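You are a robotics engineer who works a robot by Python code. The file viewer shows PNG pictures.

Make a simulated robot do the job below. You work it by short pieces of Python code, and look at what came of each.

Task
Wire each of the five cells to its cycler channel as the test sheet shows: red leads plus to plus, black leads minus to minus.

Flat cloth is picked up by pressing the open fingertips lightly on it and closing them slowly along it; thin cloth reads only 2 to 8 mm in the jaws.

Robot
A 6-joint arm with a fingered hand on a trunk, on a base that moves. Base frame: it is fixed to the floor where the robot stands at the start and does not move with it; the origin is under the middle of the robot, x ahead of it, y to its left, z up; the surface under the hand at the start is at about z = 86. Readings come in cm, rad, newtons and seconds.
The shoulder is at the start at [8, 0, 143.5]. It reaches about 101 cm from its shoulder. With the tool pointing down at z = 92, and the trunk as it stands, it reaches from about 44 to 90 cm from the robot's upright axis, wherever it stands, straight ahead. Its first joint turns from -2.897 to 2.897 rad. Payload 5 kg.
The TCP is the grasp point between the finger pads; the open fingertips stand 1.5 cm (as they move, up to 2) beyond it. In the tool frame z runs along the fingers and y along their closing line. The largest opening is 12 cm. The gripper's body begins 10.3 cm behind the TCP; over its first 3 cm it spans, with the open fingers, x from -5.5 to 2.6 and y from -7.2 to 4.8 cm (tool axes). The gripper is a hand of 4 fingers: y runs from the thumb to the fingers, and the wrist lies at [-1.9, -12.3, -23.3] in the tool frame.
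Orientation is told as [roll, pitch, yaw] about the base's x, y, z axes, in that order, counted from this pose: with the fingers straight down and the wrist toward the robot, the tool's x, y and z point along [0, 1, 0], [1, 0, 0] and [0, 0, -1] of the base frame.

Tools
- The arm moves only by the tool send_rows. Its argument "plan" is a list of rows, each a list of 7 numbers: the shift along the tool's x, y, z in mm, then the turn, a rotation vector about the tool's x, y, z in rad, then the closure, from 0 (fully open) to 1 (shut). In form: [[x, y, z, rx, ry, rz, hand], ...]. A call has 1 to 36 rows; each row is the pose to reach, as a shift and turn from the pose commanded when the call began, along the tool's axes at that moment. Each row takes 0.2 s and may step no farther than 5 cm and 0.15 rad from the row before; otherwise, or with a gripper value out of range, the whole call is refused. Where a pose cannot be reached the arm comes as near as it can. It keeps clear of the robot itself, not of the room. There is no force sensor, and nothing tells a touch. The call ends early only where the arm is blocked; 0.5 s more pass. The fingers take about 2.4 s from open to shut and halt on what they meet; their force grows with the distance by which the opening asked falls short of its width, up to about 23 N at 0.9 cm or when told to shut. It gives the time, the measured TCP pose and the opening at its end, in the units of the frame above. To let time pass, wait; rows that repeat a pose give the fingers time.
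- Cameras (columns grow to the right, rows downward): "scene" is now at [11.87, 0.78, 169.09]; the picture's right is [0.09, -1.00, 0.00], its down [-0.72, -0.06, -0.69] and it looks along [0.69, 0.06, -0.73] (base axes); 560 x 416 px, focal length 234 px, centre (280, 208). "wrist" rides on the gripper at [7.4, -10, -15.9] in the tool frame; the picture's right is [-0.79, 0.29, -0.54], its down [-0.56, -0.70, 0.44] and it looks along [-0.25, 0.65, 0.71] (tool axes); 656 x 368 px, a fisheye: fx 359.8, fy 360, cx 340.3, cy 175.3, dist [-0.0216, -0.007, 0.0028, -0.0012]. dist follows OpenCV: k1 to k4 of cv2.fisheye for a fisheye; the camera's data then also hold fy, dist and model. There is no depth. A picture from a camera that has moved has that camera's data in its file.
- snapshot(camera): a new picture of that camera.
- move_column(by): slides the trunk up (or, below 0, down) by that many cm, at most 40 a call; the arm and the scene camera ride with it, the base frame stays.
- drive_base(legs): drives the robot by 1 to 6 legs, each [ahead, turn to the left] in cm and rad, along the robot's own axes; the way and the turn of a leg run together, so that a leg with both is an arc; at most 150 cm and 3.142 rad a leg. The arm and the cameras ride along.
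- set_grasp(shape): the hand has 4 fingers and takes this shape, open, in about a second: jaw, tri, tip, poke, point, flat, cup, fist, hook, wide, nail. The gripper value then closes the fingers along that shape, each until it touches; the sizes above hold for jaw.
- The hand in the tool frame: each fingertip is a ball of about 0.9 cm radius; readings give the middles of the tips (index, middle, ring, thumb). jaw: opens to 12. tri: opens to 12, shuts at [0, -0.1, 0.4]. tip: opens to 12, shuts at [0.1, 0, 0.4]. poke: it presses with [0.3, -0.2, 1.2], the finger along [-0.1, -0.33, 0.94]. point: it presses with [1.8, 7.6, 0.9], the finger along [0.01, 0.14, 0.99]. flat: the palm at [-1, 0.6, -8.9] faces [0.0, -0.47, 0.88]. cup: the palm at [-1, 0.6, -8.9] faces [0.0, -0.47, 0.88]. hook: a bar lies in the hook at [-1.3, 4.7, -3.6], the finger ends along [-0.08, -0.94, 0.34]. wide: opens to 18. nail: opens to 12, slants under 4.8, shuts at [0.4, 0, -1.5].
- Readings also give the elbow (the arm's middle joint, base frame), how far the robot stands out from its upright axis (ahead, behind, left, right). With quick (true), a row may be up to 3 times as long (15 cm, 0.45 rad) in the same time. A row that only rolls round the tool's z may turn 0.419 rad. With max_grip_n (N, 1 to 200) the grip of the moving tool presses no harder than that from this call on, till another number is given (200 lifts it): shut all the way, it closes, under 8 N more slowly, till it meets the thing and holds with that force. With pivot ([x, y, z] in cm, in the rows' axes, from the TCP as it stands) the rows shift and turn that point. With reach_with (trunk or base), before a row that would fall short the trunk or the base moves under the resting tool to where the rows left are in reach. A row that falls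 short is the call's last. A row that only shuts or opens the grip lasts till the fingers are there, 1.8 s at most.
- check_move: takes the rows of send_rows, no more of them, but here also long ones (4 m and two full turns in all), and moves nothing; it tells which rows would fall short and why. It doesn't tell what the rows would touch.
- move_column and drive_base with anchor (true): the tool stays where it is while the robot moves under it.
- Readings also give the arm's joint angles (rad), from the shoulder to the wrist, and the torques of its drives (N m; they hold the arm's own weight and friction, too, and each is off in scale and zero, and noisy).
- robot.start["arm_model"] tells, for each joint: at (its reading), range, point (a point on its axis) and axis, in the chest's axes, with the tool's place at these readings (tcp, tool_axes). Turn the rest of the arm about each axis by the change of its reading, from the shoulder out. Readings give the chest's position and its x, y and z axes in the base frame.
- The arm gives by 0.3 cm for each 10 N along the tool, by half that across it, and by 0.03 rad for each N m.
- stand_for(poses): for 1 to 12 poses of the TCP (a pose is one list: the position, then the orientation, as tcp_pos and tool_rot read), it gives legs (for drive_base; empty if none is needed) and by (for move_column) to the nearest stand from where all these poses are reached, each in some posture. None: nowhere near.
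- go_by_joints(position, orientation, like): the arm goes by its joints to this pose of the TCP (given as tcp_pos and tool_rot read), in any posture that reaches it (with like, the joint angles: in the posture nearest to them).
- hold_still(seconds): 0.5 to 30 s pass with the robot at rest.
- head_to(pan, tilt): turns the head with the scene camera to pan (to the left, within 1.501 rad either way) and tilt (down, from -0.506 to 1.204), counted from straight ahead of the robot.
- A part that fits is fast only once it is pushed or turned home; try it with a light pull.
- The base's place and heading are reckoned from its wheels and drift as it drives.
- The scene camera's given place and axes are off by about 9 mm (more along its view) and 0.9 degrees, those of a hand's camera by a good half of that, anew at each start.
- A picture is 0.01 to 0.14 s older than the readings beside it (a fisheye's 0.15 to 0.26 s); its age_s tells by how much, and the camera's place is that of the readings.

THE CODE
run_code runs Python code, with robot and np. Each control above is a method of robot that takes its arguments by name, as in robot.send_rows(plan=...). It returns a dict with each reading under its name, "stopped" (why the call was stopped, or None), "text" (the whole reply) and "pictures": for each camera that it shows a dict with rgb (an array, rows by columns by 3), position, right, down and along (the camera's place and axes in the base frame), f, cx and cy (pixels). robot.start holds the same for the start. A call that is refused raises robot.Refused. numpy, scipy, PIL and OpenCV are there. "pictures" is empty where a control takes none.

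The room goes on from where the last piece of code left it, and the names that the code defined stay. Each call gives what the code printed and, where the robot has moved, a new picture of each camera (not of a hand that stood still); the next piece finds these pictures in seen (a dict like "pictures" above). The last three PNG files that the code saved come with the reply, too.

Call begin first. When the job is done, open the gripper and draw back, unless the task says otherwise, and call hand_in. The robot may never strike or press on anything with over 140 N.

Request:
begin()

```text
The code runs in /workdir/runs/start0.
time_s: 0.0
tcp_pos: [55.81, 44.51, 120.5]
tool_rot: [0.0, 0.0, -0.002]
finger_gap: 11.97
shape: jaw
fingertips: [[0.82, 6.78, 0.41], [-1.38, 6.85, 0.45], [-3.64, 6.9, 0.04], [0.0, -6.86, 0.14]]
joint angles: [-0.874, 0.82, 0.0, 1.693, -0.532, -2.004, 0.52]
joint torques: [-0.41, 21.32, 0.11, 11.22, -0.92, 0.95, -0.03]
elbow: [28.84, 24.92, 118.73]
trunk travel left (down, up): [-71.4, 12.6]
robot x, y, heading: [0.05, -0.11, 0.003]
stands out: [65.1, 29.6, 53.6, 33.8]
chest position: [0.07, 0.02, 143.54]
chest axes: [[1.0, 0.0, -0.0001], [0.0, 1.0, -0.0002], [0.0001, 0.0002, 1.0]]
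head pan, tilt: [0.086, 0.812]
at 0 s; pictures: scene, wrist
```

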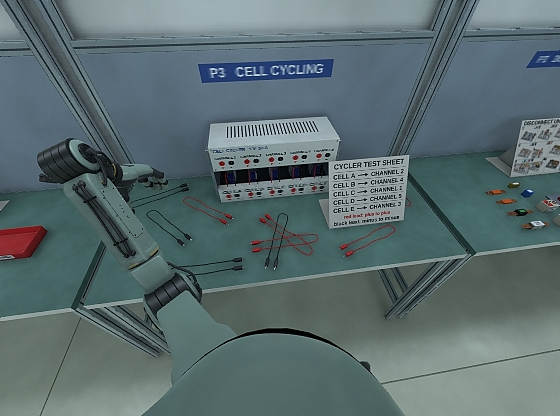

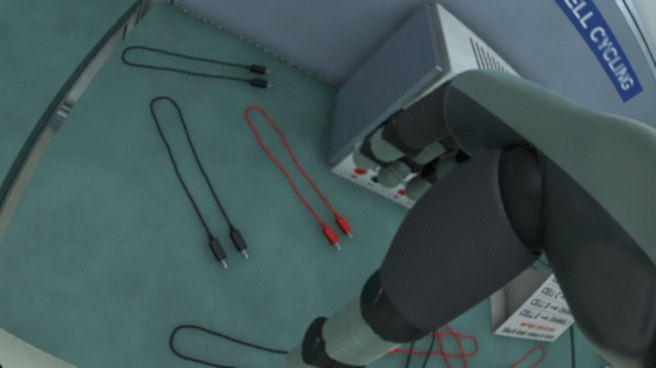

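```python
import numpy as np, cv2, json
from PIL import Image
print({k:(v if k!='pictures' else None) for k,v in robot.start.items()})
for k,p in robot.start['pictures'].items():
    print(k,{a:b for a,b in p.items() if a!='rgb'})
def save(img,name,box=None,s=1):
    if box is not None:
        x0,y0,x1,y1=box; img=img[y0:y1,x0:x1]
    im=cv2.resize(np.ascontiguousarray(img),None,fx=s,fy=s,interpolation=cv2.INTER_CUBIC)
    Image.fromarray(im).save(name)
sc=robot.start['pictures']['scene']['rgb']
save(sc,'a.png',(130,100,430,300),4)
```

```text
{'stopped': None, 'text': 'time_s: 0.0\ntcp_pos: [55.81, 44.51, 120.5]\ntool_rot: [0.0, 0.0, -0.002]\nfinger_gap: 11.97\nshape: jaw\nfingertips: [[0.82, 6.78, 0.41], [-1.38, 6.85, 0.45], [-3.64, 6.9, 0.04], [0.0, -6.86, 0.14]]\njoint angles: [-0.874, 0.82, 0.0, 1.693, -0.532, -2.004, 0.52]\njoint torques: [-0.41, 21.32, 0.11, 11.22, -0.92, 0.95, -0.03]\nelbow: [28.84, 24.92, 118.73]\ntrunk travel left (down, up): [-71.4, 12.6]\nrobot x, y, heading: [0.05, -0.11, 0.003]\nstands out: [65.1, 29.6, 53.6, 33.8]\nchest position: [0.07, 0.02, 143.54]\nchest axes: [[1.0, 0.0, -0.0001], [0.0, 1.0, -0.0002], [0.0001, 0.0002, 1.0]]\nhead pan, tilt: [0.086, 0.812]', 'time_s': 0.0, 'tcp_pos': [55.81, 44.51, 120.5], 'tool_rot': [0.0, 0.0, -0.002], 'finger_gap': 11.97, 'shape': 'jaw', 'fingertips': [[0.82, 6.78, 0.41], [-1.38, 6.85, 0.45], [-3.64, 6.9, 0.04], [0.0, -6.86, 0.14]], 'joint angles': [-0.874, 0.82, 0.0, 1.693, -0.532, -2.004, 0.52], 'joint torques': [-0.41, 21.32, 0.11, 11.22, -0.92, 0.95, -0.03], 'elbow': [28.84, 24.92, 118.73], 'trunk travel left (down, up)': [-71.4, 12.6], 'robot x, y, heading': [0.05, -0.11, 0.003], 'stands out': [65.1, 29.6, 53.6, 33.8], 'chest position': [0.07, 0.02, 143.54], 'chest axes': [[1.0, 0.0, -0.0001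], [0.0, 1.0, -0.0002], [0.0001, 0.0002, 1.0]], 'head pan, tilt': [0.086, 0.812], 'pictures': None, 'arm_model': {'at': [-0.87424, 0.81996, 0.0, 1.69367, -0.53302, -2.00364, 0.51976], 'range': [[-2.86234, 2.86234], [-1.15192, 2.16421], [0.0, 0.0], [0.03491, 2.56563], [-2.86234, 2.86234], [-2.00713, 2.00713], [-3.00197, 3.00197]], 'point': [[7.99, -0.03, 10.51], [7.99, -0.02, 0.01], [13.72, 6.83, -8.32], [28.78, 24.84, -24.93], [34.89, 32.14, -18.4], [43.6, 42.55, 0.3], [47.81, 42.55, -5.29]], 'axis': [[0.0001, 0.0002, -1.0], [0.7671, -0.6415, 0.0], [0.0, 0.0, 0.0], [0.7671, -0.6415, 0.0], [0.3768, 0.4505, 0.8093], [0.3968, -0.868, 0.2985], [0.6017, 0.0004, -0.7987]], 'slides': [False, False, False, False, False, False, False], 'tcp': [55.89, 44.51, -23.0], 'tool_axes': [[-0.0001, 1.0, 0.0004], [1.0, 0.0001, -0.0001], [-0.0001, 0.0004, -1.0]]}}
scene {'position': array([ 11.87,   0.78, 169.09]), 'right': array([ 8.510e-02, -9.964e-01,  2.000e-04]), 'down': array([-0.723 , -0.0619, -0.6881]), 'along': array([ 0.6856,  0.0584, -0.7257]), 'f': 234.4, 'cx': 280.0, 'cy': 208.0, 'age_s': 0.13}
wrist {'position': array([ 45.89,  51.84, 136.52]), 'right': array([ 0.2893, -0.7887,  0.5424]), 'down': array([-0.7011, -0.5603, -0.4411]), 'along': array([ 0.6518, -0.2527, -0.7151]), 'f': 359.8, 'cx': 340.3, 'cy': 175.3, 'fy': 360.0, 'dist': array([-0.0216, -0.007 ,  0.0028, -0.0012]), 'model': 'fisheye', 'age_s': 0.23}
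at 0 s; pictures: a.png
```

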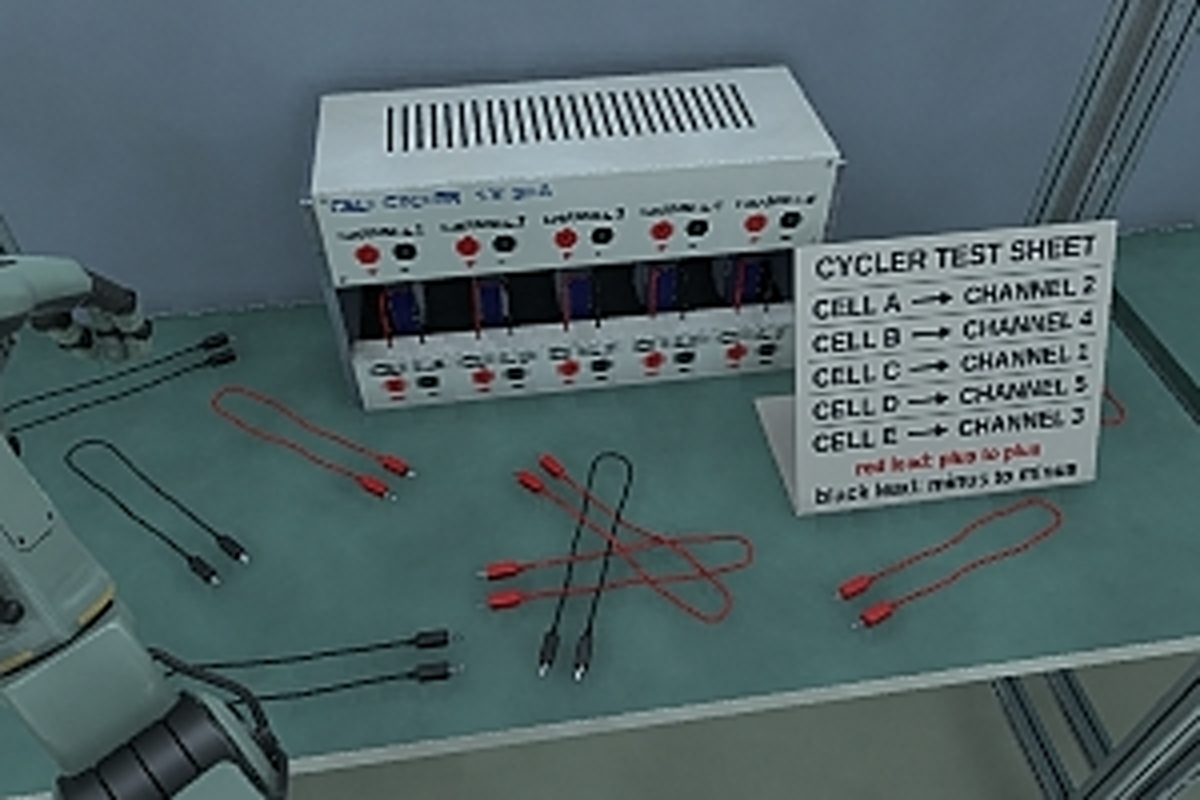

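```python
import time
from scipy.spatial.transform import Rotation as Rot
R0=np.array([[0,1,0],[1,0,0],[0,0,-1.]]).T
def rpy2R(r): return Rot.from_euler('xyz',r).as_matrix()@R0
def R2rpy(R): return Rot.from_matrix(R@R0.T).as_euler('xyz')
def ray(p,u,v):
    if p.get('model')=='fisheye':
        K=np.array([[p['f'],0,p['cx']],[0,p['fy'],p['cy']],[0,0,1.]])
        xy=cv2.fisheye.undistortPoints(np.array([[[u,v]]],float),K,np.array(p['dist'],float))[0,0]
    else: xy=np.array([(u-p['cx'])/p['f'],(v-p['cy'])/p['f']])
    d=p['right']*xy[0]+p['down']*xy[1]+p['along']
    return d/np.linalg.norm(d)
def onz(p,u,v,z=86):
    d=ray(p,u,v); return p['position']+d*(z-p['position'][2])/d[2]
def proj(p,X):
    X=np.atleast_2d(np.array(X,float))-p['position']
    c=np.stack([X@p['right'],X@p['down'],X@p['along']],1)
    if p.get('model')=='fisheye':
        r=np.hypot(c[:,0],c[:,1]); th=np.arctan2(r,c[:,2]); k=p['dist']
        td=th*(1+k[0]*th**2+k[1]*th**4+k[2]*th**6+k[3]*th**8)
        s=td/np.maximum(r,1e-9)
        return np.stack([p['f']*c[:,0]*s+p['cx'],p['fy']*c[:,1]*s+p['cy']],1)
    return np.stack([p['f']*c[:,0]/c[:,2]+p['cx'],p['f']*c[:,1]/c[:,2]+p['cy']],1)
s0=robot.start['pictures']['scene']
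for n,(u,v) in dict(cyc_bl=(221.7,202.5),edge1=(280,281),edge2=(400,266),sheet_bl=(330,228.5),sheet_br=(404,220),sheet_back=(319,200),back=(180,177)).items():
    print(n,onz(s0,u,v).round(1))
r=robot.head_to(pan=-0.5,tilt=0.8); p1=robot.snapshot(camera='scene')['pictures']['scene']
r=robot.head_to(pan=0.6,tilt=0.8); p2=robot.snapshot(camera='scene')['pictures']['scene']
r=robot.head_to(pan=0.0,tilt=1.2); p3=robot.snapshot(camera='scene')['pictures']['scene']
print(r['text'])
save(p1['rgb'],'a.png',None,2);save(p2['rgb'],'b.png',None,2)
```

```text
cyc_bl [91.7 36.8 86. ]
edge1 [52.6  4.2 86. ]
edge2 [ 62.9 -42.5  86. ]
sheet_bl [ 79.6 -16.1  86. ]
sheet_br [ 87.6 -50.8  86. ]
sheet_back [ 97.6 -11.7  86. ]
back [109.4  65.1  86. ]
time_s: 4.5
tcp_pos: [55.81, 44.51, 120.5]
tool_rot: [0.0, 0.0, -0.002]
finger_gap: 11.97
shape: jaw
fingertips: [[0.82, 6.78, 0.41], [-1.38, 6.85, 0.45], [-3.64, 6.9, 0.04], [0.0, -6.86, 0.14]]
joint angles: [-0.874, 0.82, 0.0, 1.693, -0.532, -2.004, 0.52]
joint torques: [-0.79, 21.17, -0.16, 11.84, -0.76, 0.93, 0.05]
elbow: [28.84, 24.92, 118.73]
trunk travel left (down, up): [-71.4, 12.6]
robot x, y, heading: [0.05, -0.11, 0.003]
stands out: [65.1, 29.6, 53.6, 33.8]
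chest position: [0.07, 0.02, 143.54]
chest axes: [[1.0, 0.0, -0.0001], [0.0, 1.0, -0.0002], [0.0001, 0.0002, 1.0]]
head pan, tilt: [0.0, 1.199]
at 5 s; pictures: scene, wrist, a.png, b.png
```

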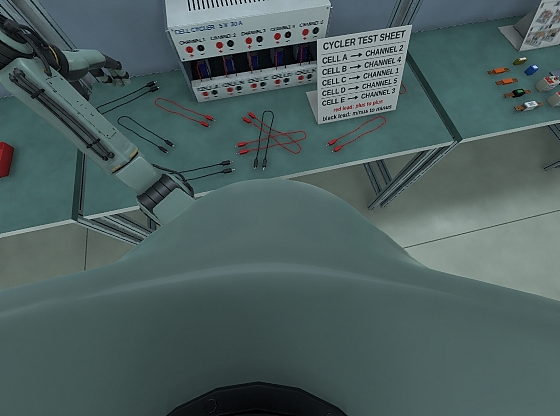

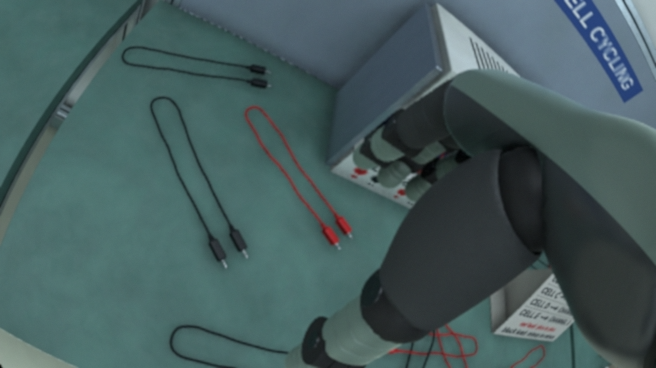

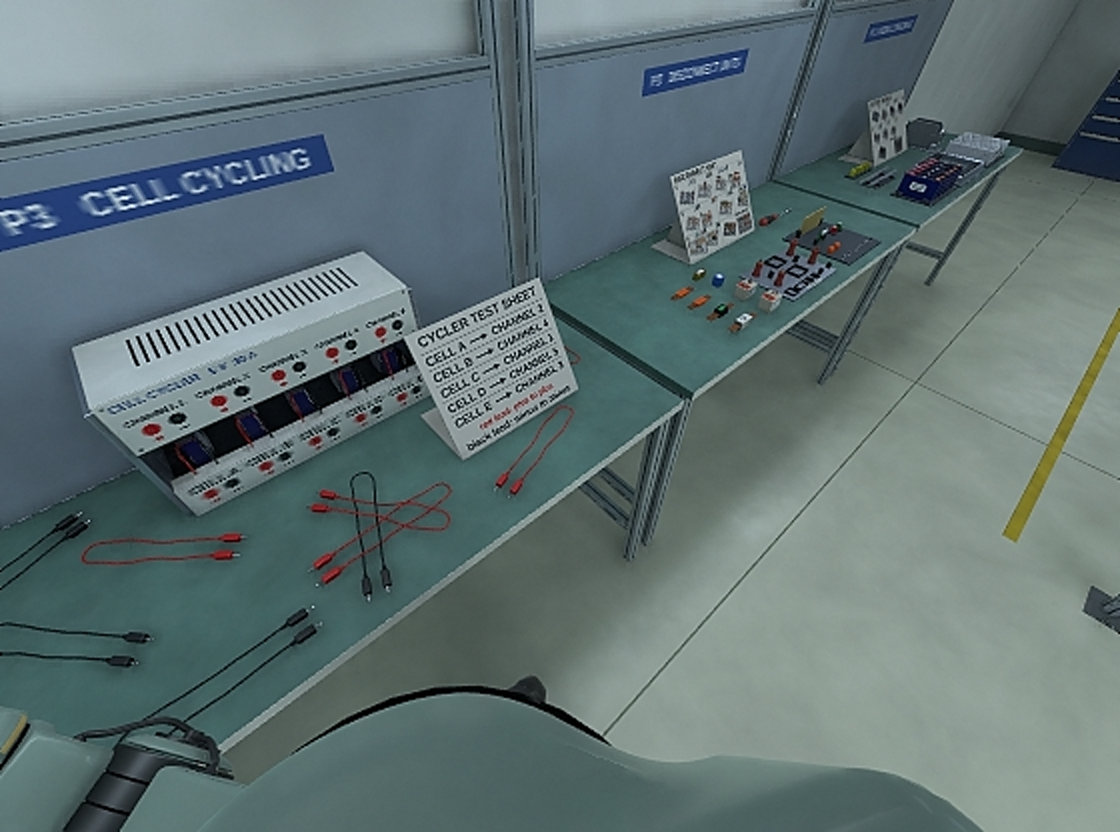

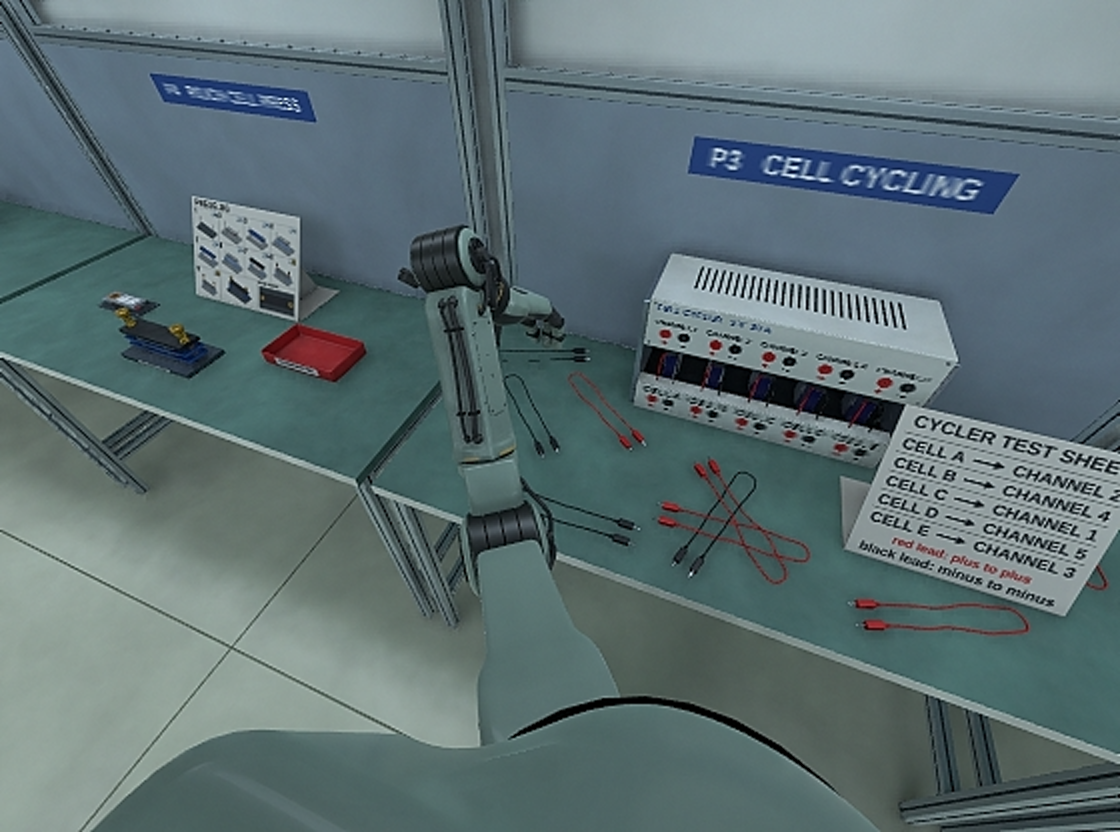

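```python
AM=robot.start['arm_model']
Q0=np.array(AM['at']); PT=np.array(AM['point']); AX=np.array(AM['axis']); RNG=np.array(AM['range'])
TCP0=np.array(AM['tcp']); TA0=np.array(AM['tool_axes']).T
JI=[0,1,3,4,5,6]
def rotm(a,t):
    a=a/np.linalg.norm(a); K=np.array([[0,-a[2],a[1]],[a[2],0,-a[0]],[-a[1],a[0],0]])
    return np.eye(3)+np.sin(t)*K+(1-np.cos(t))*K@K
def fk(q):
    R=np.eye(3); t=np.zeros(3); pts=[];axs=[]
    for j in JI:
        pts.append(R@PT[j]+t); axs.append(R@AX[j])
        Rj=rotm(AX[j],q[j]-Q0[j]); tj=PT[j]-Rj@PT[j]
        t=R@tj+t; R=R@Rj
    return R@TCP0+t,R@TA0,np.array(pts),np.array(axs)
def ik(p,R,q,it=60,clip=True):
    q=np.array(q,float).copy()
    for i in range(it):
        pp,RR,pts,axs=fk(q)
        e=np.r_[p-pp,30*Rot.from_matrix(R@RR.T).as_rotvec()]
        if np.linalg.norm(e)<0.01: break
        J=np.vstack([np.cross(axs,pp-pts).T,30*axs.T])
        dq=J.T@np.linalg.solve(J@J.T+0.5*np.eye(6),e)
        m=np.abs(dq).max()
        if m>0.4: dq*=0.4/m
        q[JI]+=dq
        if clip: q=np.clip(q,RNG[:,0],RNG[:,1])
    return q,np.linalg.norm(e)
ST={}
def upd(r):
    ST['r']=r; ST['p']=np.array(r['tcp_pos'],float); ST['R']=rpy2R(r['tool_rot']); ST['q']=np.array(r['joint angles'])
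    ST['cp']=np.array(r['chest position']); ST['cR']=np.array(r['chest axes']).T
    return r
upd(r)
robot.head_to(pan=0.6,tilt=0.8)
ims=[]
for sh in ['tri','tip','nail']:
    r=robot.set_grasp(shape=sh); print(sh,r['finger_gap'],r['fingertips'])
    for c in [0.7,0.85,1.0]:
        r=robot.send_rows(plan=[[0,0,0,0,0,0,c]]*3); print('  ',c,r['finger_gap'],r['fingertips'],r['time_s'], list(r['pictures'].keys()) if r['pictures'] else None)
        if c==0.85: ims.append(robot.snapshot(camera='wrist')['pictures']['wrist']['rgb'])
save(np.vstack(ims),'a.png')
upd(r)
```

```text
tri 11.84 [[1.03, 6.85, 0.39], [-1.14, 6.88, 0.57], [-3.33, -0.82, -6.18], [0.04, -7.0, 0.24]]
   0.7 3.53 [[1.17, 2.57, 0.47], [-1.15, 2.68, 0.5], [-3.26, -0.81, -6.63], [-0.06, -2.84, 0.34]] 9.0 None
   0.85 1.82 [[1.15, 1.76, 0.46], [-1.07, 1.81, 0.45], [-3.26, -0.81, -6.63], [0.0, -1.82, 0.28]] 10.5 None
   1.0 0.0 [[1.14, 0.35, 0.57], [-1.48, 0.19, 0.3], [-3.26, -0.8, -7.16], [0.01, -0.34, 0.19]] 12.2 None
tip 11.31 [[0.11, 6.68, 0.36], [-1.14, -0.62, -5.22], [-3.32, -0.88, -6.59], [0.02, -6.36, 0.43]]
   0.7 3.6 [[0.06, 2.76, 0.46], [-1.06, -0.38, -5.61], [-3.34, -0.83, -6.54], [0.09, -2.77, 0.32]] 15.5 None
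   0.85 1.63 [[0.21, 1.83, 0.54], [-1.09, -0.37, -5.42], [-3.22, -0.76, -6.61], [-0.05, -1.95, 0.38]] 17.3 None
   1.0 0.0 [[0.34, 0.65, 0.46], [-1.09, -0.46, -6.19], [-3.29, -0.79, -7.16], [-0.05, -0.67, 0.34]] 18.8 None
nail 11.27 [[-0.01, 6.3, 0.54], [-1.11, -0.4, -5.62], [-3.29, -0.86, -6.55], [0.0, -6.77, 0.3]]
   0.7 3.56 [[0.29, 2.72, -1.44], [-1.11, -0.4, -5.62], [-3.36, -0.79, -6.52], [0.35, -2.79, -1.6]] 22.3 None
   0.85 1.9 [[0.38, 1.82, -1.55], [-1.07, -0.39, -5.51], [-3.36, -0.79, -6.52], [0.34, -1.97, -1.69]] 23.8 None
   1.0 0.0 [[0.58, 0.45, -1.46], [-1.07, -0.43, -6.2], [-3.36, -0.72, -7.17], [0.22, -0.84, -1.66]] 25.7 None
at 26 s; pictures: scene, wrist, a.png
```

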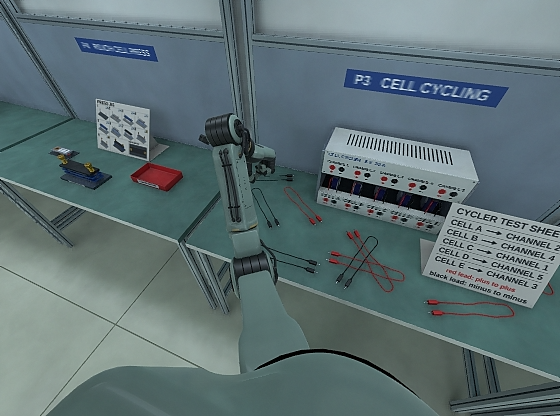

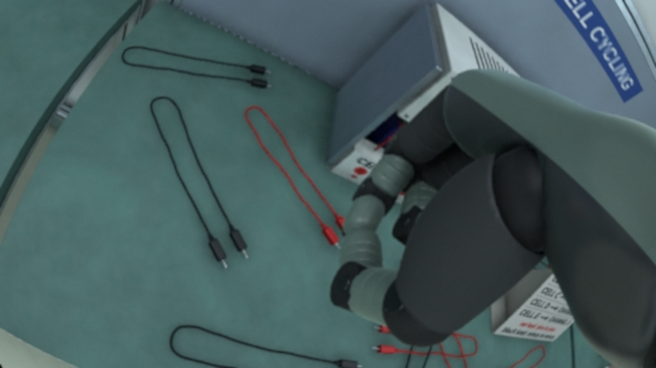

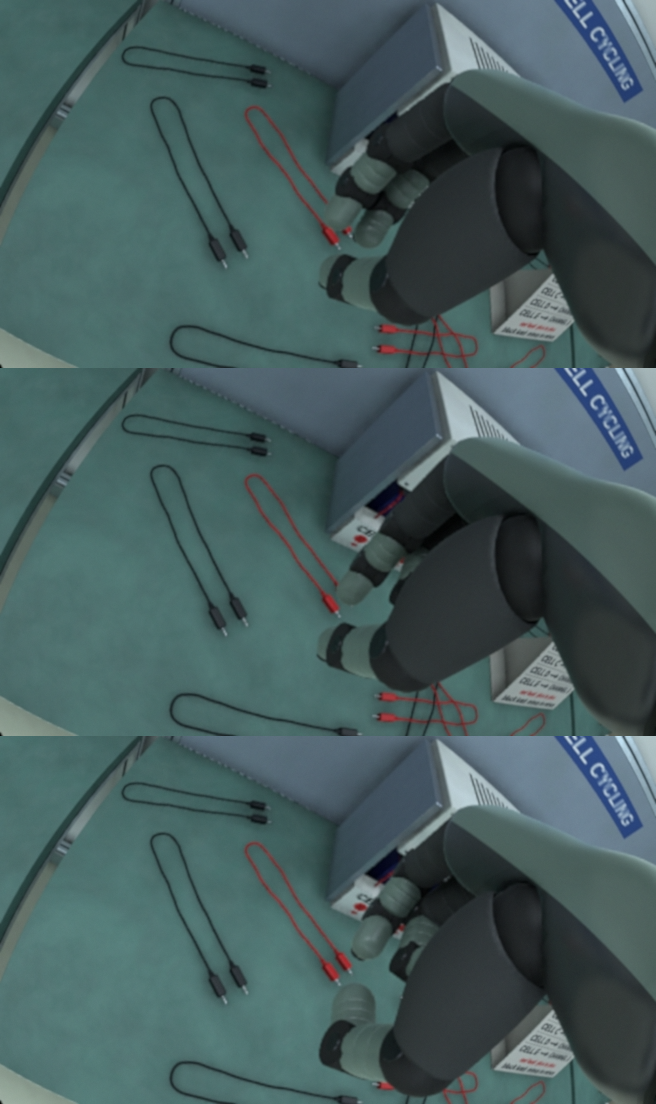

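```python
ST['g']=0.5
def hold(t=0.5): return upd(robot.hold_still(seconds=t))
def w2c(p,R): return ST['cR'].T@(np.array(p)-ST['cp']), ST['cR'].T@R
def interp(p0,Ra,p1,Rb,step=2.5,astep=0.1):
    rv=Rot.from_matrix(Ra.T@Rb).as_rotvec()
    n=int(max(1,np.ceil(np.linalg.norm(p1-p0)/step),np.ceil(np.linalg.norm(rv)/astep)))
    return [(p0+(p1-p0)*k/n,Ra@Rot.from_rotvec(rv*k/n).as_matrix()) for k in range(1,n+1)]
def simpath(path,q=None):
    q=ST['q'].copy() if q is None else q; out=[]
    for p,R in path:
        q2,e=ik(*w2c(p,R),q); out.append((q2,e,np.abs(q2-q).max())); q=q2
    return out
def sendpath(path,g=None,**kw):
    if g is not None: ST['g']=g
    for i in range(0,len(path),36):
        p0,Ra=ST['p'],ST['R']; rows=[]
        for p,R in path[i:i+36]:
            rows.append([*map(float,Ra.T@(p-p0)*10),*map(float,Rot.from_matrix(Ra.T@R).as_rotvec()),float(ST['g'])])
        r=upd(robot.send_rows(plan=rows,**kw))
        if r['stopped']: print('STOPPED',r['stopped']); return r
    return r
def mv(p,R=None,g=None,step=2.5,astep=0.1,via=(),chk=True,**kw):
    wp=[(ST['p'],ST['R'])]+[(np.array(a,float),b) for a,b in via]+[(np.array(p,float),ST['R'] if R is None else R)]
    path=[]
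    for a,b in zip(wp[:-1],wp[1:]): path+=interp(*a,*b,step,astep)
    if chk:
        s=simpath(path); e=max(x[1] for x in s); j=max(x[2] for x in s)
        if e>0.3 or j>0.6: raise RuntimeError(f'path bad err {e:.2f} jump {j:.2f} q {s[int(np.argmax([x[1] for x in s]))][0].round(2)}')
    return sendpath(path,g,**kw)
def grip(g,n=1,**kw):
    ST['g']=g
    return upd(robot.send_rows(plan=[[0,0,0,0,0,0,float(g)]]*n,**kw))
def show():
    r=ST['r']; print('p',ST['p'].round(2),'rpy',r['tool_rot'],'q',ST['q'].round(2),'gap',r['finger_gap'],'elbow',r['elbow'],'base',r['robot x, y, heading'],'chest z',ST['cp'][2],'t',r['time_s'])
def snap(c='wrist',wait=True):
    if wait: hold(0.5)
    r=robot.snapshot(camera=c); p=dict(r['pictures'][c]); p['tp']=ST['p'].copy(); p['tR']=ST['R'].copy(); p['tips']=np.array(ST['r']['fingertips']); return p
upd(robot.set_grasp(shape='tip'))
grip(0.7)
r=upd(robot.drive_base(legs=[[0,0.214],[12,0]])); print(r['text'])
upd(robot.head_to(pan=-0.1,tilt=0.85))
```

```text
time_s: 33.6
tcp_pos: [56.95, 58.18, 120.48]
tool_rot: [0.0, -0.001, 0.218]
finger_gap: 3.57
shape: tip
fingertips: [[0.09, 2.73, 0.54], [-1.11, -0.51, -5.5], [-3.21, -0.79, -6.46], [-0.02, -2.77, 0.3]]
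joint angles: [-0.874, 0.82, 0.0, 1.693, -0.532, -2.004, 0.52]
joint torques: [-0.71, 22.17, 0.25, 11.45, -0.93, 0.85, -0.07]
elbow: [34.29, 33.4, 118.6]
trunk travel left (down, up): [-71.4, 12.6]
robot x, y, heading: [12.15, 2.61, 0.222]
stands out: [61.6, 29.6, 53.7, 33.8]
chest position: [11.9, 2.69, 143.59]
chest axes: [[0.9768, 0.2142, 0.0007], [-0.2142, 0.9768, -0.0002], [-0.0008, 0.0001, 1.0]]
head pan, tilt: [0.6, 0.799]
at 35 s; pictures: scene, wrist
```

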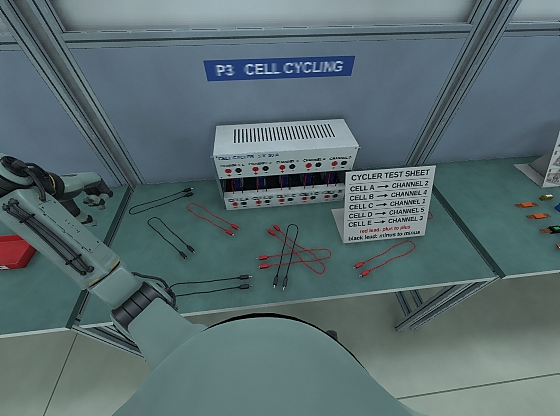

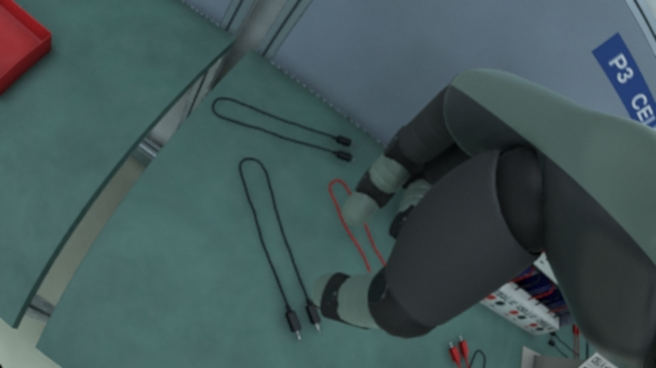

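```python
H=0.217
def Rz(t): return Rot.from_euler('z',t).as_matrix()
def T(N,L,z): return Rz(H)@np.array([N,L,z],float)
def toB(p): return Rz(H).T@np.array(p,float)
def ori(psi=0,a=0,roll=0):
    a=np.radians(a)
    M=np.array([[np.cos(a),0,np.sin(a)],[0,-1,0],[np.sin(a),0,-np.cos(a)]]).T
    return Rz(H+np.radians(psi))@Rot.from_euler('x',np.radians(roll)).as_matrix()@M
def allik(p,R,dz=0):
    pc,Rc=w2c(np.array(p)-[0,0,dz],R); sols=[]
    az=-np.arctan2(pc[1],pc[0]-8)
    for q5 in (-2,-0.7,0.7,2):
        for q6 in (-1,1):
            for q7 in (-2,0,2):
                q,e=ik(pc,Rc,[az,0.8,0,1.0,q5,q6,q7],it=40)
                if e<0.05 and not any(np.abs(q-s).max()<0.05 for s in sols): sols.append(q)
    return sols
print(toB(ST['p']),toB(ST['cp']))
for a in (0,25,45):
  for N,L,z in [(75,0,105),(93,10,90),(93,-34,90),(93,10,108),(93,-34,108)]:
    s=allik(T(N,L,z),ori(0,a)); print(a,(N,L,z),[x.round(2).tolist() for x in s])
```

```text
[ 68.22303341  44.55646544 120.45      ] [1.23844684e+01 6.51398324e-02 1.43520000e+02]
0 (75, 0, 105) []
0 (93, 10, 90) []
0 (93, -34, 90) []
0 (93, 10, 108) [[-0.31, 1.3, 0.0, 0.24, -0.62, -1.73, 1.84], [-0.31, 1.33, 0.0, 0.18, -0.62, -1.7, 1.86], [-0.31, 1.3, 0.0, 0.25, 2.52, 1.73, -1.31]]
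0 (93, -34, 108) [[0.3, 1.25, 0.0, 0.34, -0.62, -1.41, 1.32], [0.3, 1.25, 0.0, 0.34, 2.52, 1.41, -1.82]]
25 (75, 0, 105) [[-0.28, 0.32, 0.0, 1.96, -0.8, -1.93, 1.57], [-0.28, 0.32, 0.0, 1.96, 2.34, 1.93, -1.58]]
25 (93, 10, 90) [[-0.35, 0.78, 0.0, 0.69, -0.76, -1.39, 2.18], [-0.35, 0.78, 0.0, 0.69, 2.38, 1.39, -0.96]]
25 (93, -34, 90) [[0.34, 0.78, 0.0, 0.71, -0.59, -0.95, 1.6], [0.34, 0.78, 0.0, 0.71, 2.55, 0.95, -1.55]]
25 (93, 10, 108) [[-0.35, 0.81, 0.0, 1.17, -0.77, -1.76, 1.83], [-0.35, 0.81, 0.0, 1.17, 2.38, 1.76, -1.31]]
25 (93, -34, 108) [[0.34, 0.81, 0.0, 1.18, -0.48, -1.38, 1.32], [0.34, 0.81, 0.0, 1.18, 2.66, 1.38, -1.82]]
45 (75, 0, 105) [[-0.32, 0.12, 0.0, 2.07, -0.85, -1.62, 1.86], [-0.32, 0.12, 0.0, 2.07, 2.29, 1.62, -1.28]]
45 (93, 10, 90) [[-0.39, 0.58, 0.0, 0.91, -0.96, -1.22, 2.45], [-0.39, 0.58, 0.0, 0.91, 2.18, 1.22, -0.69]]
45 (93, -34, 90) [[0.38, 0.57, 0.0, 0.93, -0.6, -0.67, 1.78], [0.38, 0.57, 0.0, 0.93, 2.54, 0.67, -1.36]]
45 (93, 10, 108) [[-0.39, 0.61, 0.0, 1.39, -0.88, -1.54, 2.04], [-0.39, 0.61, 0.0, 1.39, 2.26, 1.54, -1.1]]
45 (93, -34, 108) [[0.38, 0.61, 0.0, 1.4, -0.4, -1.11, 1.47], [0.38, 0.61, 0.0, 1.4, 2.74, 1.11, -1.67]]
at 35 s; pictures: none, as the robot has not moved
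```

```python
grip(0.0)
mv(T(75,10,108),ori(0,45),via=[(T(68,30,114),ori(50,20))]); show()
SV=[]
SV.append(snap()); save(SV[-1]['rgb'],'a.png',None,2)
```

```text
Traceback (most recent call last):
  File "code6", line 3, in <module>
    mv(T(75,10,108),ori(0,45),via=[(T(68,30,114),ori(50,20))]); show()
    ~~^^^^^^^^^^^^^^^^^^^^^^^^^^^^^^^^^^^^^^^^^^^^^^^^^^^^^^^^
  File "code4", line 29, in mv
    if e>0.3 or j>0.6: raise RuntimeError(f'path bad err {e:.2f} jump {j:.2f} q {s[int(np.argmax([x[1] for x in s]))][0].round(2)}')
                       ^^^^^^^^^^^^^^^^^^^^^^^^^^^^^^^^^^^^^^^^^^^^^^^^^^^^^^^^^^^^^^^^^^^^^^^^^^^^^^^^^^^^^^^^^^^^^^^^^^^^^^^^^^^^^
RuntimeError: path bad err 0.74 jump 0.09 q [-0.79  0.55  0.    2.01 -0.66 -2.01  0.94]
at 40 s; pictures: scene, wrist
```

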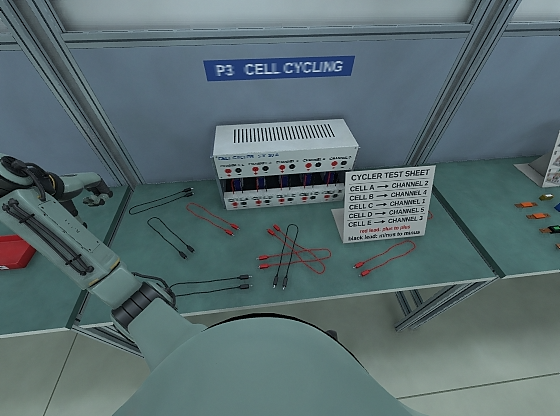

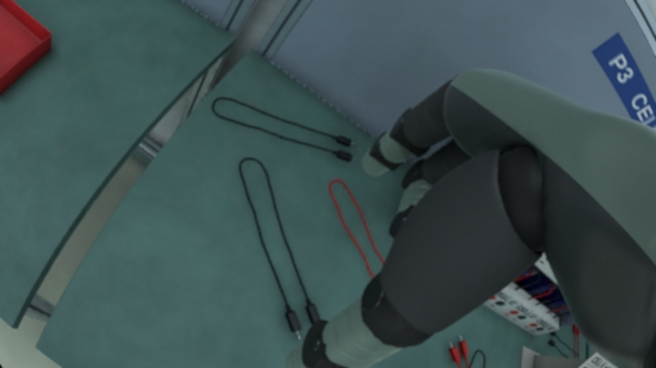

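```python
def fkw(q):
    p,R,pts,_=fk(q); return ST['cR']@p+ST['cp'],ST['cR']@R,pts@ST['cR'].T+ST['cp']
def jpath(q0,q1,step=3.0,astep=0.11):
    n=max(1,int(np.abs(q1-q0).max()/0.12))
    while True:
        P=[fkw(q0+(q1-q0)*k/n) for k in range(n+1)]
        if all(np.linalg.norm(a[0]-b[0])<step and Rot.from_matrix(a[1].T@b[1]).magnitude()<astep for a,b in zip(P[:-1],P[1:])): break
        n+=1+n//5
    return P
def mvj(p,R,q=None,g=None,zmin=95,dry=False):
    q1,e=ik(*w2c(p,R),ST['q'] if q is None else q,it=200)
    if e>0.1: raise RuntimeError(f'no ik {e} {q1.round(2)}')
    P=jpath(ST['q'],q1)
    B=np.array([toB(x[0]) for x in P]); E=np.array([toB(x[2][2]) for x in P])
    if dry or B[:,2].min()<zmin:
        print('q1',q1.round(2),'tcp range',B.min(0).round(0),B.max(0).round(0),'elbow zmin',E[:,2].min().round(0))
        if dry: return
        raise RuntimeError('too low')
    path=[(a,b) for a,b,_ in P[1:]]; path[-1]=(np.array(p,float),R)
    return sendpath(path,g)
mvj(T(75,10,108),ori(0,45),dry=True)
mvj(T(75,10,108),ori(0,45)); show()
SV=[]
SV.append(snap()); save(SV[-1]['rgb'],'a.png',None,2)
```

```text
q1 [-0.55  0.25  0.    1.99 -0.97 -1.79  1.93] tcp range [ 68.  10. 108.] [ 76.  45. 120.] elbow zmin 105.0
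p [ 71.1   25.8  108.07] rpy [0.789, 0.005, -1.357] q [-0.55  0.26  0.    1.99 -0.98 -1.79  1.94] gap 10.84 elbow [30.07, 14.02, 105.23] base [12.15, 2.61, 0.222] chest z 143.52 t 46.2
at 47 s; pictures: scene, wrist, a.png
```

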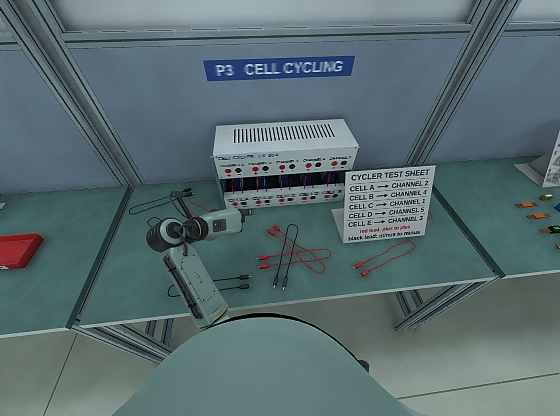

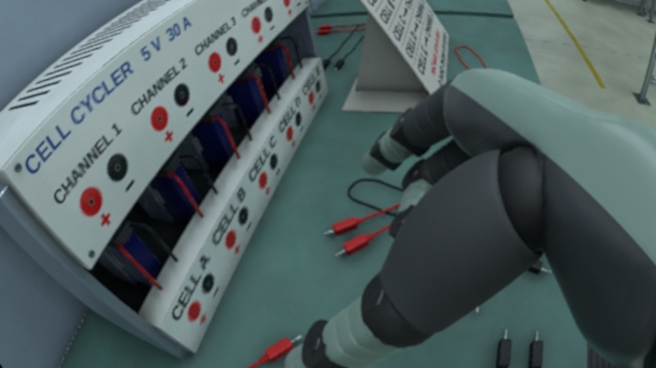

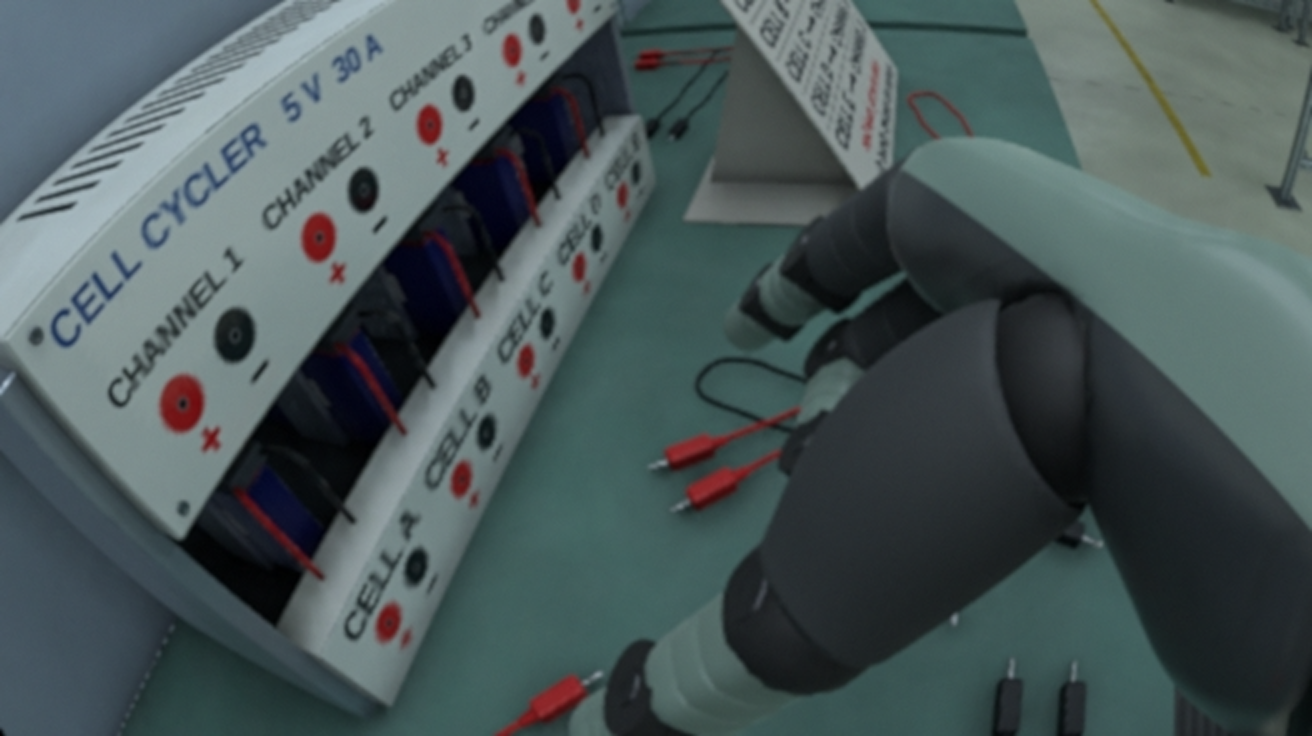

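```python
poses=[((78,-5,108),(10,50)),((80,-18,108),(15,50)),((78,-15,100),(35,55)),((78,0,99),(25,60))]
for pp,oo in poses:
    mvj(T(*pp),ori(*oo)); SV.append(snap()); show()
save(np.vstack([np.hstack([SV[1]['rgb'],SV[2]['rgb']]),np.hstack([SV[3]['rgb'],SV[4]['rgb']])]),'a.png')
```

```text
p [ 77.35  11.77 107.91] rpy [0.867, -0.001, -1.18] q [-0.1   0.1   0.    2.14 -0.6  -1.38  1.64] gap 10.84 elbow [27.55, 6.66, 103.26] base [12.14, 2.61, 0.222] chest z 143.52 t 51.2
p [ 82.21  -0.47 107.98] rpy [0.871, -0.002, -1.09] q [ 0.29  0.16  0.    2.06 -0.21 -1.21  1.29] gap 10.84 elbow [30.28, 3.43, 104.02] base [12.14, 2.61, 0.222] chest z 143.52 t 53.6
p [ 79.35   2.28 100.04] rpy [0.961, 0.001, -0.745] q [ 0.45  0.02  0.    1.93  0.36 -0.91  0.8 ] gap 10.84 elbow [24.32, 3.21, 102.91] base [12.14, 2.61, 0.222] chest z 143.52 t 55.7
p [75.89 16.62 99.08] rpy [1.051, 0.0, -0.911] q [-0.06 -0.11  0.    1.98 -0.44 -0.78  1.7 ] gap 10.84 elbow [19.22, 4.06, 102.79] base [12.14, 2.61, 0.222] chest z 143.52 t 58.5
at 59 s; pictures: scene, wrist, a.png
```

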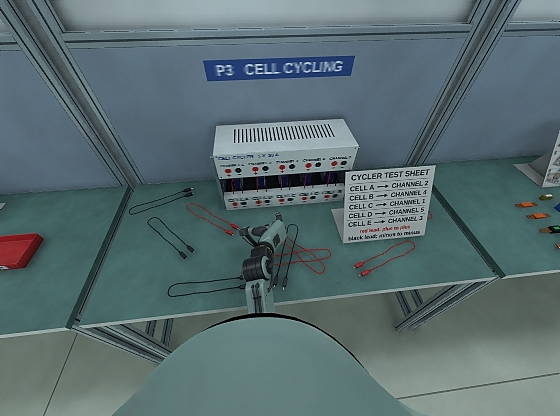

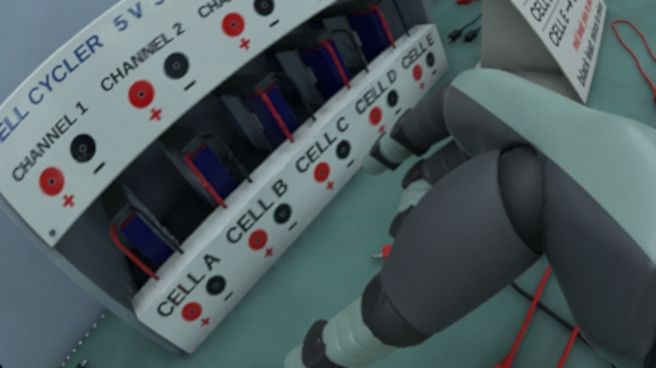

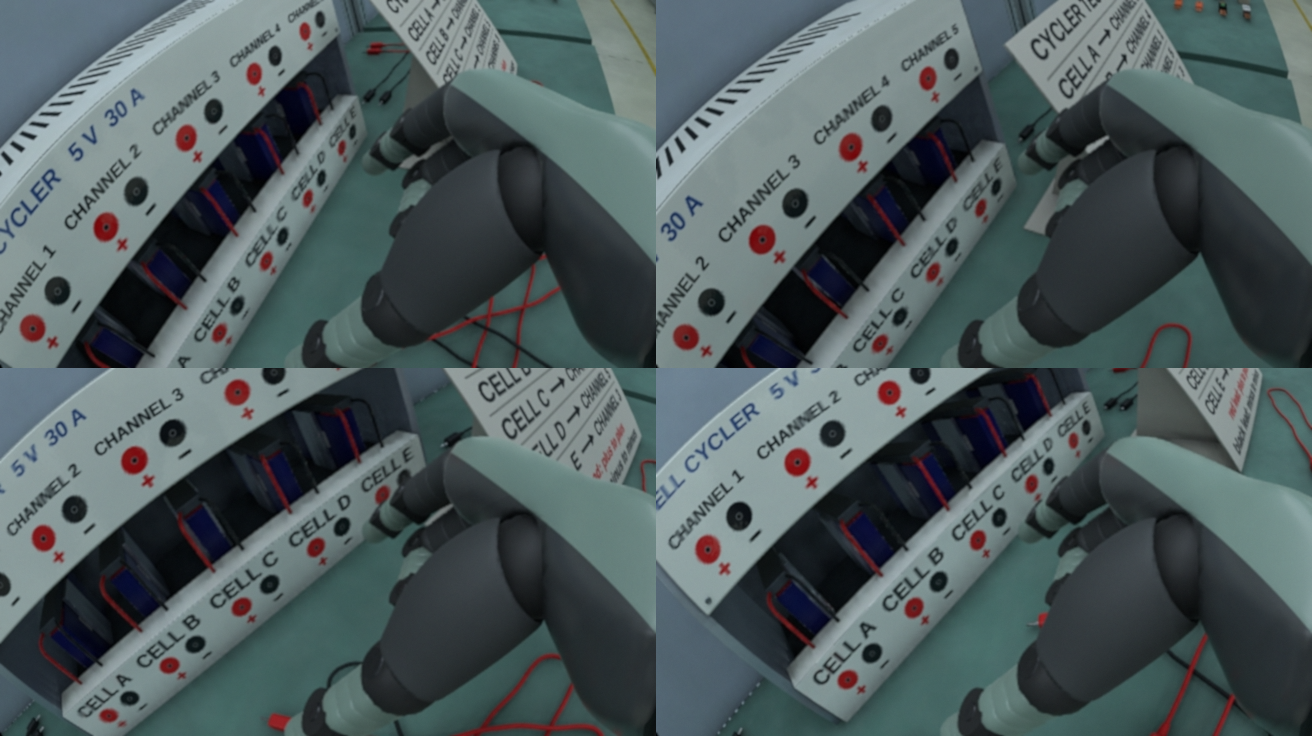

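```python
def tri(obs):
    A=np.zeros((3,3)); b=np.zeros(3)
    for p,u,v in obs:
        d=ray(p,u,v); M=np.eye(3)-np.outer(d,d); A+=M; b+=M@p['position']
    X=np.linalg.solve(A,b)
    return X,[np.linalg.norm(proj(p,X)[0]-[u,v]).round(1) for p,u,v in obs]
O={'1+':[(0,91,201),(1,33,328),(4,52,182)],'1-':[(0,117,167),(1,57,291),(4,83,148)],
'2+':[(0,159,118),(1,105,227),(2,30,337),(3,43,170),(4,141,94)],
'3+':[(0,215,62),(1,186,138),(2,106,239),(3,134,92),(4,233,24)],
'4+':[(0,256,25),(1,254,74),(2,194,147),(3,237,24)],
'5+':[(1,305,31),(2,271,78)],'5-':[(1,319,20),(2,295,57)],
'A+':[(0,194,311),(3,108,348),(4,192,312)],'A-':[(0,208,283),(3,129,330),(4,216,285)],
'C+':[(0,263,180),(1,266,261),(2,224,344),(3,241,239),(4,322,172)],
'E+':[(0,311,98),(1,342,148),(2,325,207),(3,382,126),(4,417,73)],'E-':[(0,318,87),(1,352,133),(2,341,188),(4,431,60)]}
for k,o in O.items():
    X,e=tri([(SV[i],u,v) for i,u,v in o]); print(k,toB(X).round(2),e)
X,e=tri([(SV[0],193,354),(SV[4],190,353)]); print('corner',toB(X),e)
X,e=tri([(SV[0],343,109),(SV[2],368,230)]); print('foot',toB(X),e)
for k in range(5): print(SV[k]['tR'].T@(SV[k]['position']-SV[k]['tp']), (SV[k]['tR'].T@SV[k]['along']).round(4), (SV[k]['tR'].T@SV[k]['right']).round(4))
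```

```text
1+ [ 95.93  11.63 110.07] [np.float64(1.1), np.float64(1.9), np.float64(1.5)]
1- [ 95.99   7.63 110.11] [np.float64(1.0), np.float64(2.5), np.float64(2.2)]
2+ [ 96.19   0.75 110.11] [np.float64(0.8), np.float64(3.2), np.float64(1.6), np.float64(2.3), np.float64(2.1)]
3+ [ 96.31 -10.14 110.07] [np.float64(0.7), np.float64(2.7), np.float64(2.3), np.float64(2.3), np.float64(2.0)]
4+ [ 96.56 -20.99 110.02] [np.float64(1.1), np.float64(1.7), np.float64(2.2), np.float64(2.5)]
5+ [ 96.59 -31.59 110.05] [np.float64(0.6), np.float64(0.8)]
5- [ 97.78 -36.89 109.52] [np.float64(1.0), np.float64(1.3)]
A+ [96.17 11.63 90.5 ] [np.float64(0.5), np.float64(1.1), np.float64(1.6)]
A- [96.27  7.55 90.5 ] [np.float64(0.2), np.float64(1.1), np.float64(1.3)]
C+ [96.39 -9.99 90.55] [np.float64(1.0), np.float64(1.7), np.float64(1.5), np.float64(1.3), np.float64(2.1)]
E+ [ 96.91 -31.9   90.27] [np.float64(0.9), np.float64(1.5), np.float64(1.0), np.float64(0.9), np.float64(1.2)]
E- [ 96.7  -35.59  90.38] [np.float64(1.3), np.float64(1.7), np.float64(0.5), np.float64(2.2)]
corner [96.82768705 16.14950795 86.10050665] [np.float64(0.1), np.float64(0.1)]
foot [ 90.95691146 -31.90747172  88.01045457] [np.float64(0.2), np.float64(0.3)]
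[  7.37856661  -9.90170674 -15.86497899] [-0.2523  0.652   0.715 ] [-0.7884  0.2897 -0.5424]
[  7.44898203 -10.13020868 -15.93391473] [-0.2534  0.6507  0.7157] [-0.7885  0.2897 -0.5425]
[  7.38188264 -10.03874202 -15.93506095] [-0.2518  0.6528  0.7145] [-0.7905  0.2873 -0.541 ]
[  7.32293044 -10.06599282 -16.05876329] [-0.2526  0.6527  0.7143] [-0.7904  0.2865 -0.5414]
[  7.42042633 -10.06134628 -15.84378377] [-0.2534  0.6533  0.7135] [-0.7891  0.2871 -0.5431]
at 59 s; pictures: none, as the robot has not moved
```

```python
poses=[((86,8,96),(20,60)),((86,-8,95),(10,50)),((86,-22,96),(15,55)),((87,-24,110),(15,50)),((86,-8,112),(20,65)),((86,8,110),(10,55)),((80,5,108),(50,55)),((80,-12,104),(60,40)),((84,0,100),(0,30))]
grip(0.7)
for pp,oo in poses:
    try:
        mvj(T(*pp),ori(*oo),zmin=93); SV.append(snap()); show()
    except RuntimeError as e: print(pp,e)
im=[cv2.resize(s['rgb'],None,fx=0.66,fy=0.66,interpolation=cv2.INTER_AREA) for s in SV[5:]]
while len(im)<9: im.append(im[0]*0)
save(np.vstack([np.hstack(im[i:i+3]) for i in (0,3,6)]),'a.png')
```

```text
p [82.5  26.15 95.87] rpy [1.051, 0.002, -1.009] q [-0.29  0.14  0.    1.61 -0.82 -0.87  2.15] gap 3.59 elbow [28.35, 8.73, 103.86] base [12.15, 2.61, 0.222] chest z 143.52 t 64.9
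p [85.57 10.9  95.03] rpy [0.871, -0.002, -1.176] q [-0.02  0.17  0.    1.64 -0.64 -0.99  1.84] gap 3.59 elbow [30.39, 6.75, 103.83] base [12.15, 2.61, 0.222] chest z 143.52 t 67.1
p [88.65 -3.03 96.16] rpy [0.954, 0.005, -1.09] q [ 0.34  0.19  0.    1.6  -0.19 -0.71  1.38] gap 3.59 elbow [31.53, 2.99, 104.24] base [12.15, 2.61, 0.222] chest z 143.52 t 69.5
p [ 90.16  -4.68 109.67] rpy [0.877, -0.001, -1.093] q [ 0.36  0.36  0.    1.82 -0.14 -1.16  1.24] gap 3.59 elbow [37.73, 1.88, 106.69] base [12.15, 2.61, 0.222] chest z 143.52 t 71.5
p [ 85.8   10.77 112.07] rpy [1.132, -0.005, -1.007] q [ 0.09  0.18  0.    2.   -0.29 -0.97  1.55] gap 3.59 elbow [30.43, 5.64, 104.0] base [12.14, 2.61, 0.222] chest z 143.52 t 74.0
p [ 82.12  26.61 110.16] rpy [0.963, 0.006, -1.181] q [-0.37  0.32  0.    1.85 -0.81 -1.39  1.92] gap 3.59 elbow [33.49, 13.59, 105.85] base [12.15, 2.61, 0.222] chest z 143.52 t 76.4
p [ 77.1   21.91 108.01] rpy [0.955, 0.0, -0.484] q [ 0.07  0.09  0.    2.1   0.19 -1.12  0.99] gap 3.59 elbow [27.11, 5.37, 103.3] base [12.14, 2.61, 0.222] chest z 143.52 t 78.9
p [ 80.79   5.33 104.18] rpy [0.7, -0.001, -0.304] q [ 0.46  0.28  0.    1.87  0.51 -1.38  0.41] gap 3.59 elbow [34.37, 0.8, 105.25] base [12.15, 2.61, 0.222] chest z 143.52 t 81.2
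p [ 82.24  18.38 100.01] rpy [0.527, -0.001, -1.352] q [-0.24  0.41  0.    1.62 -0.75 -1.65  1.78] gap 3.59 elbow [37.42, 13.2, 107.79] base [12.15, 2.61, 0.222] chest z 143.52 t 84.9
at 85 s; pictures: scene, wrist, a.png
```

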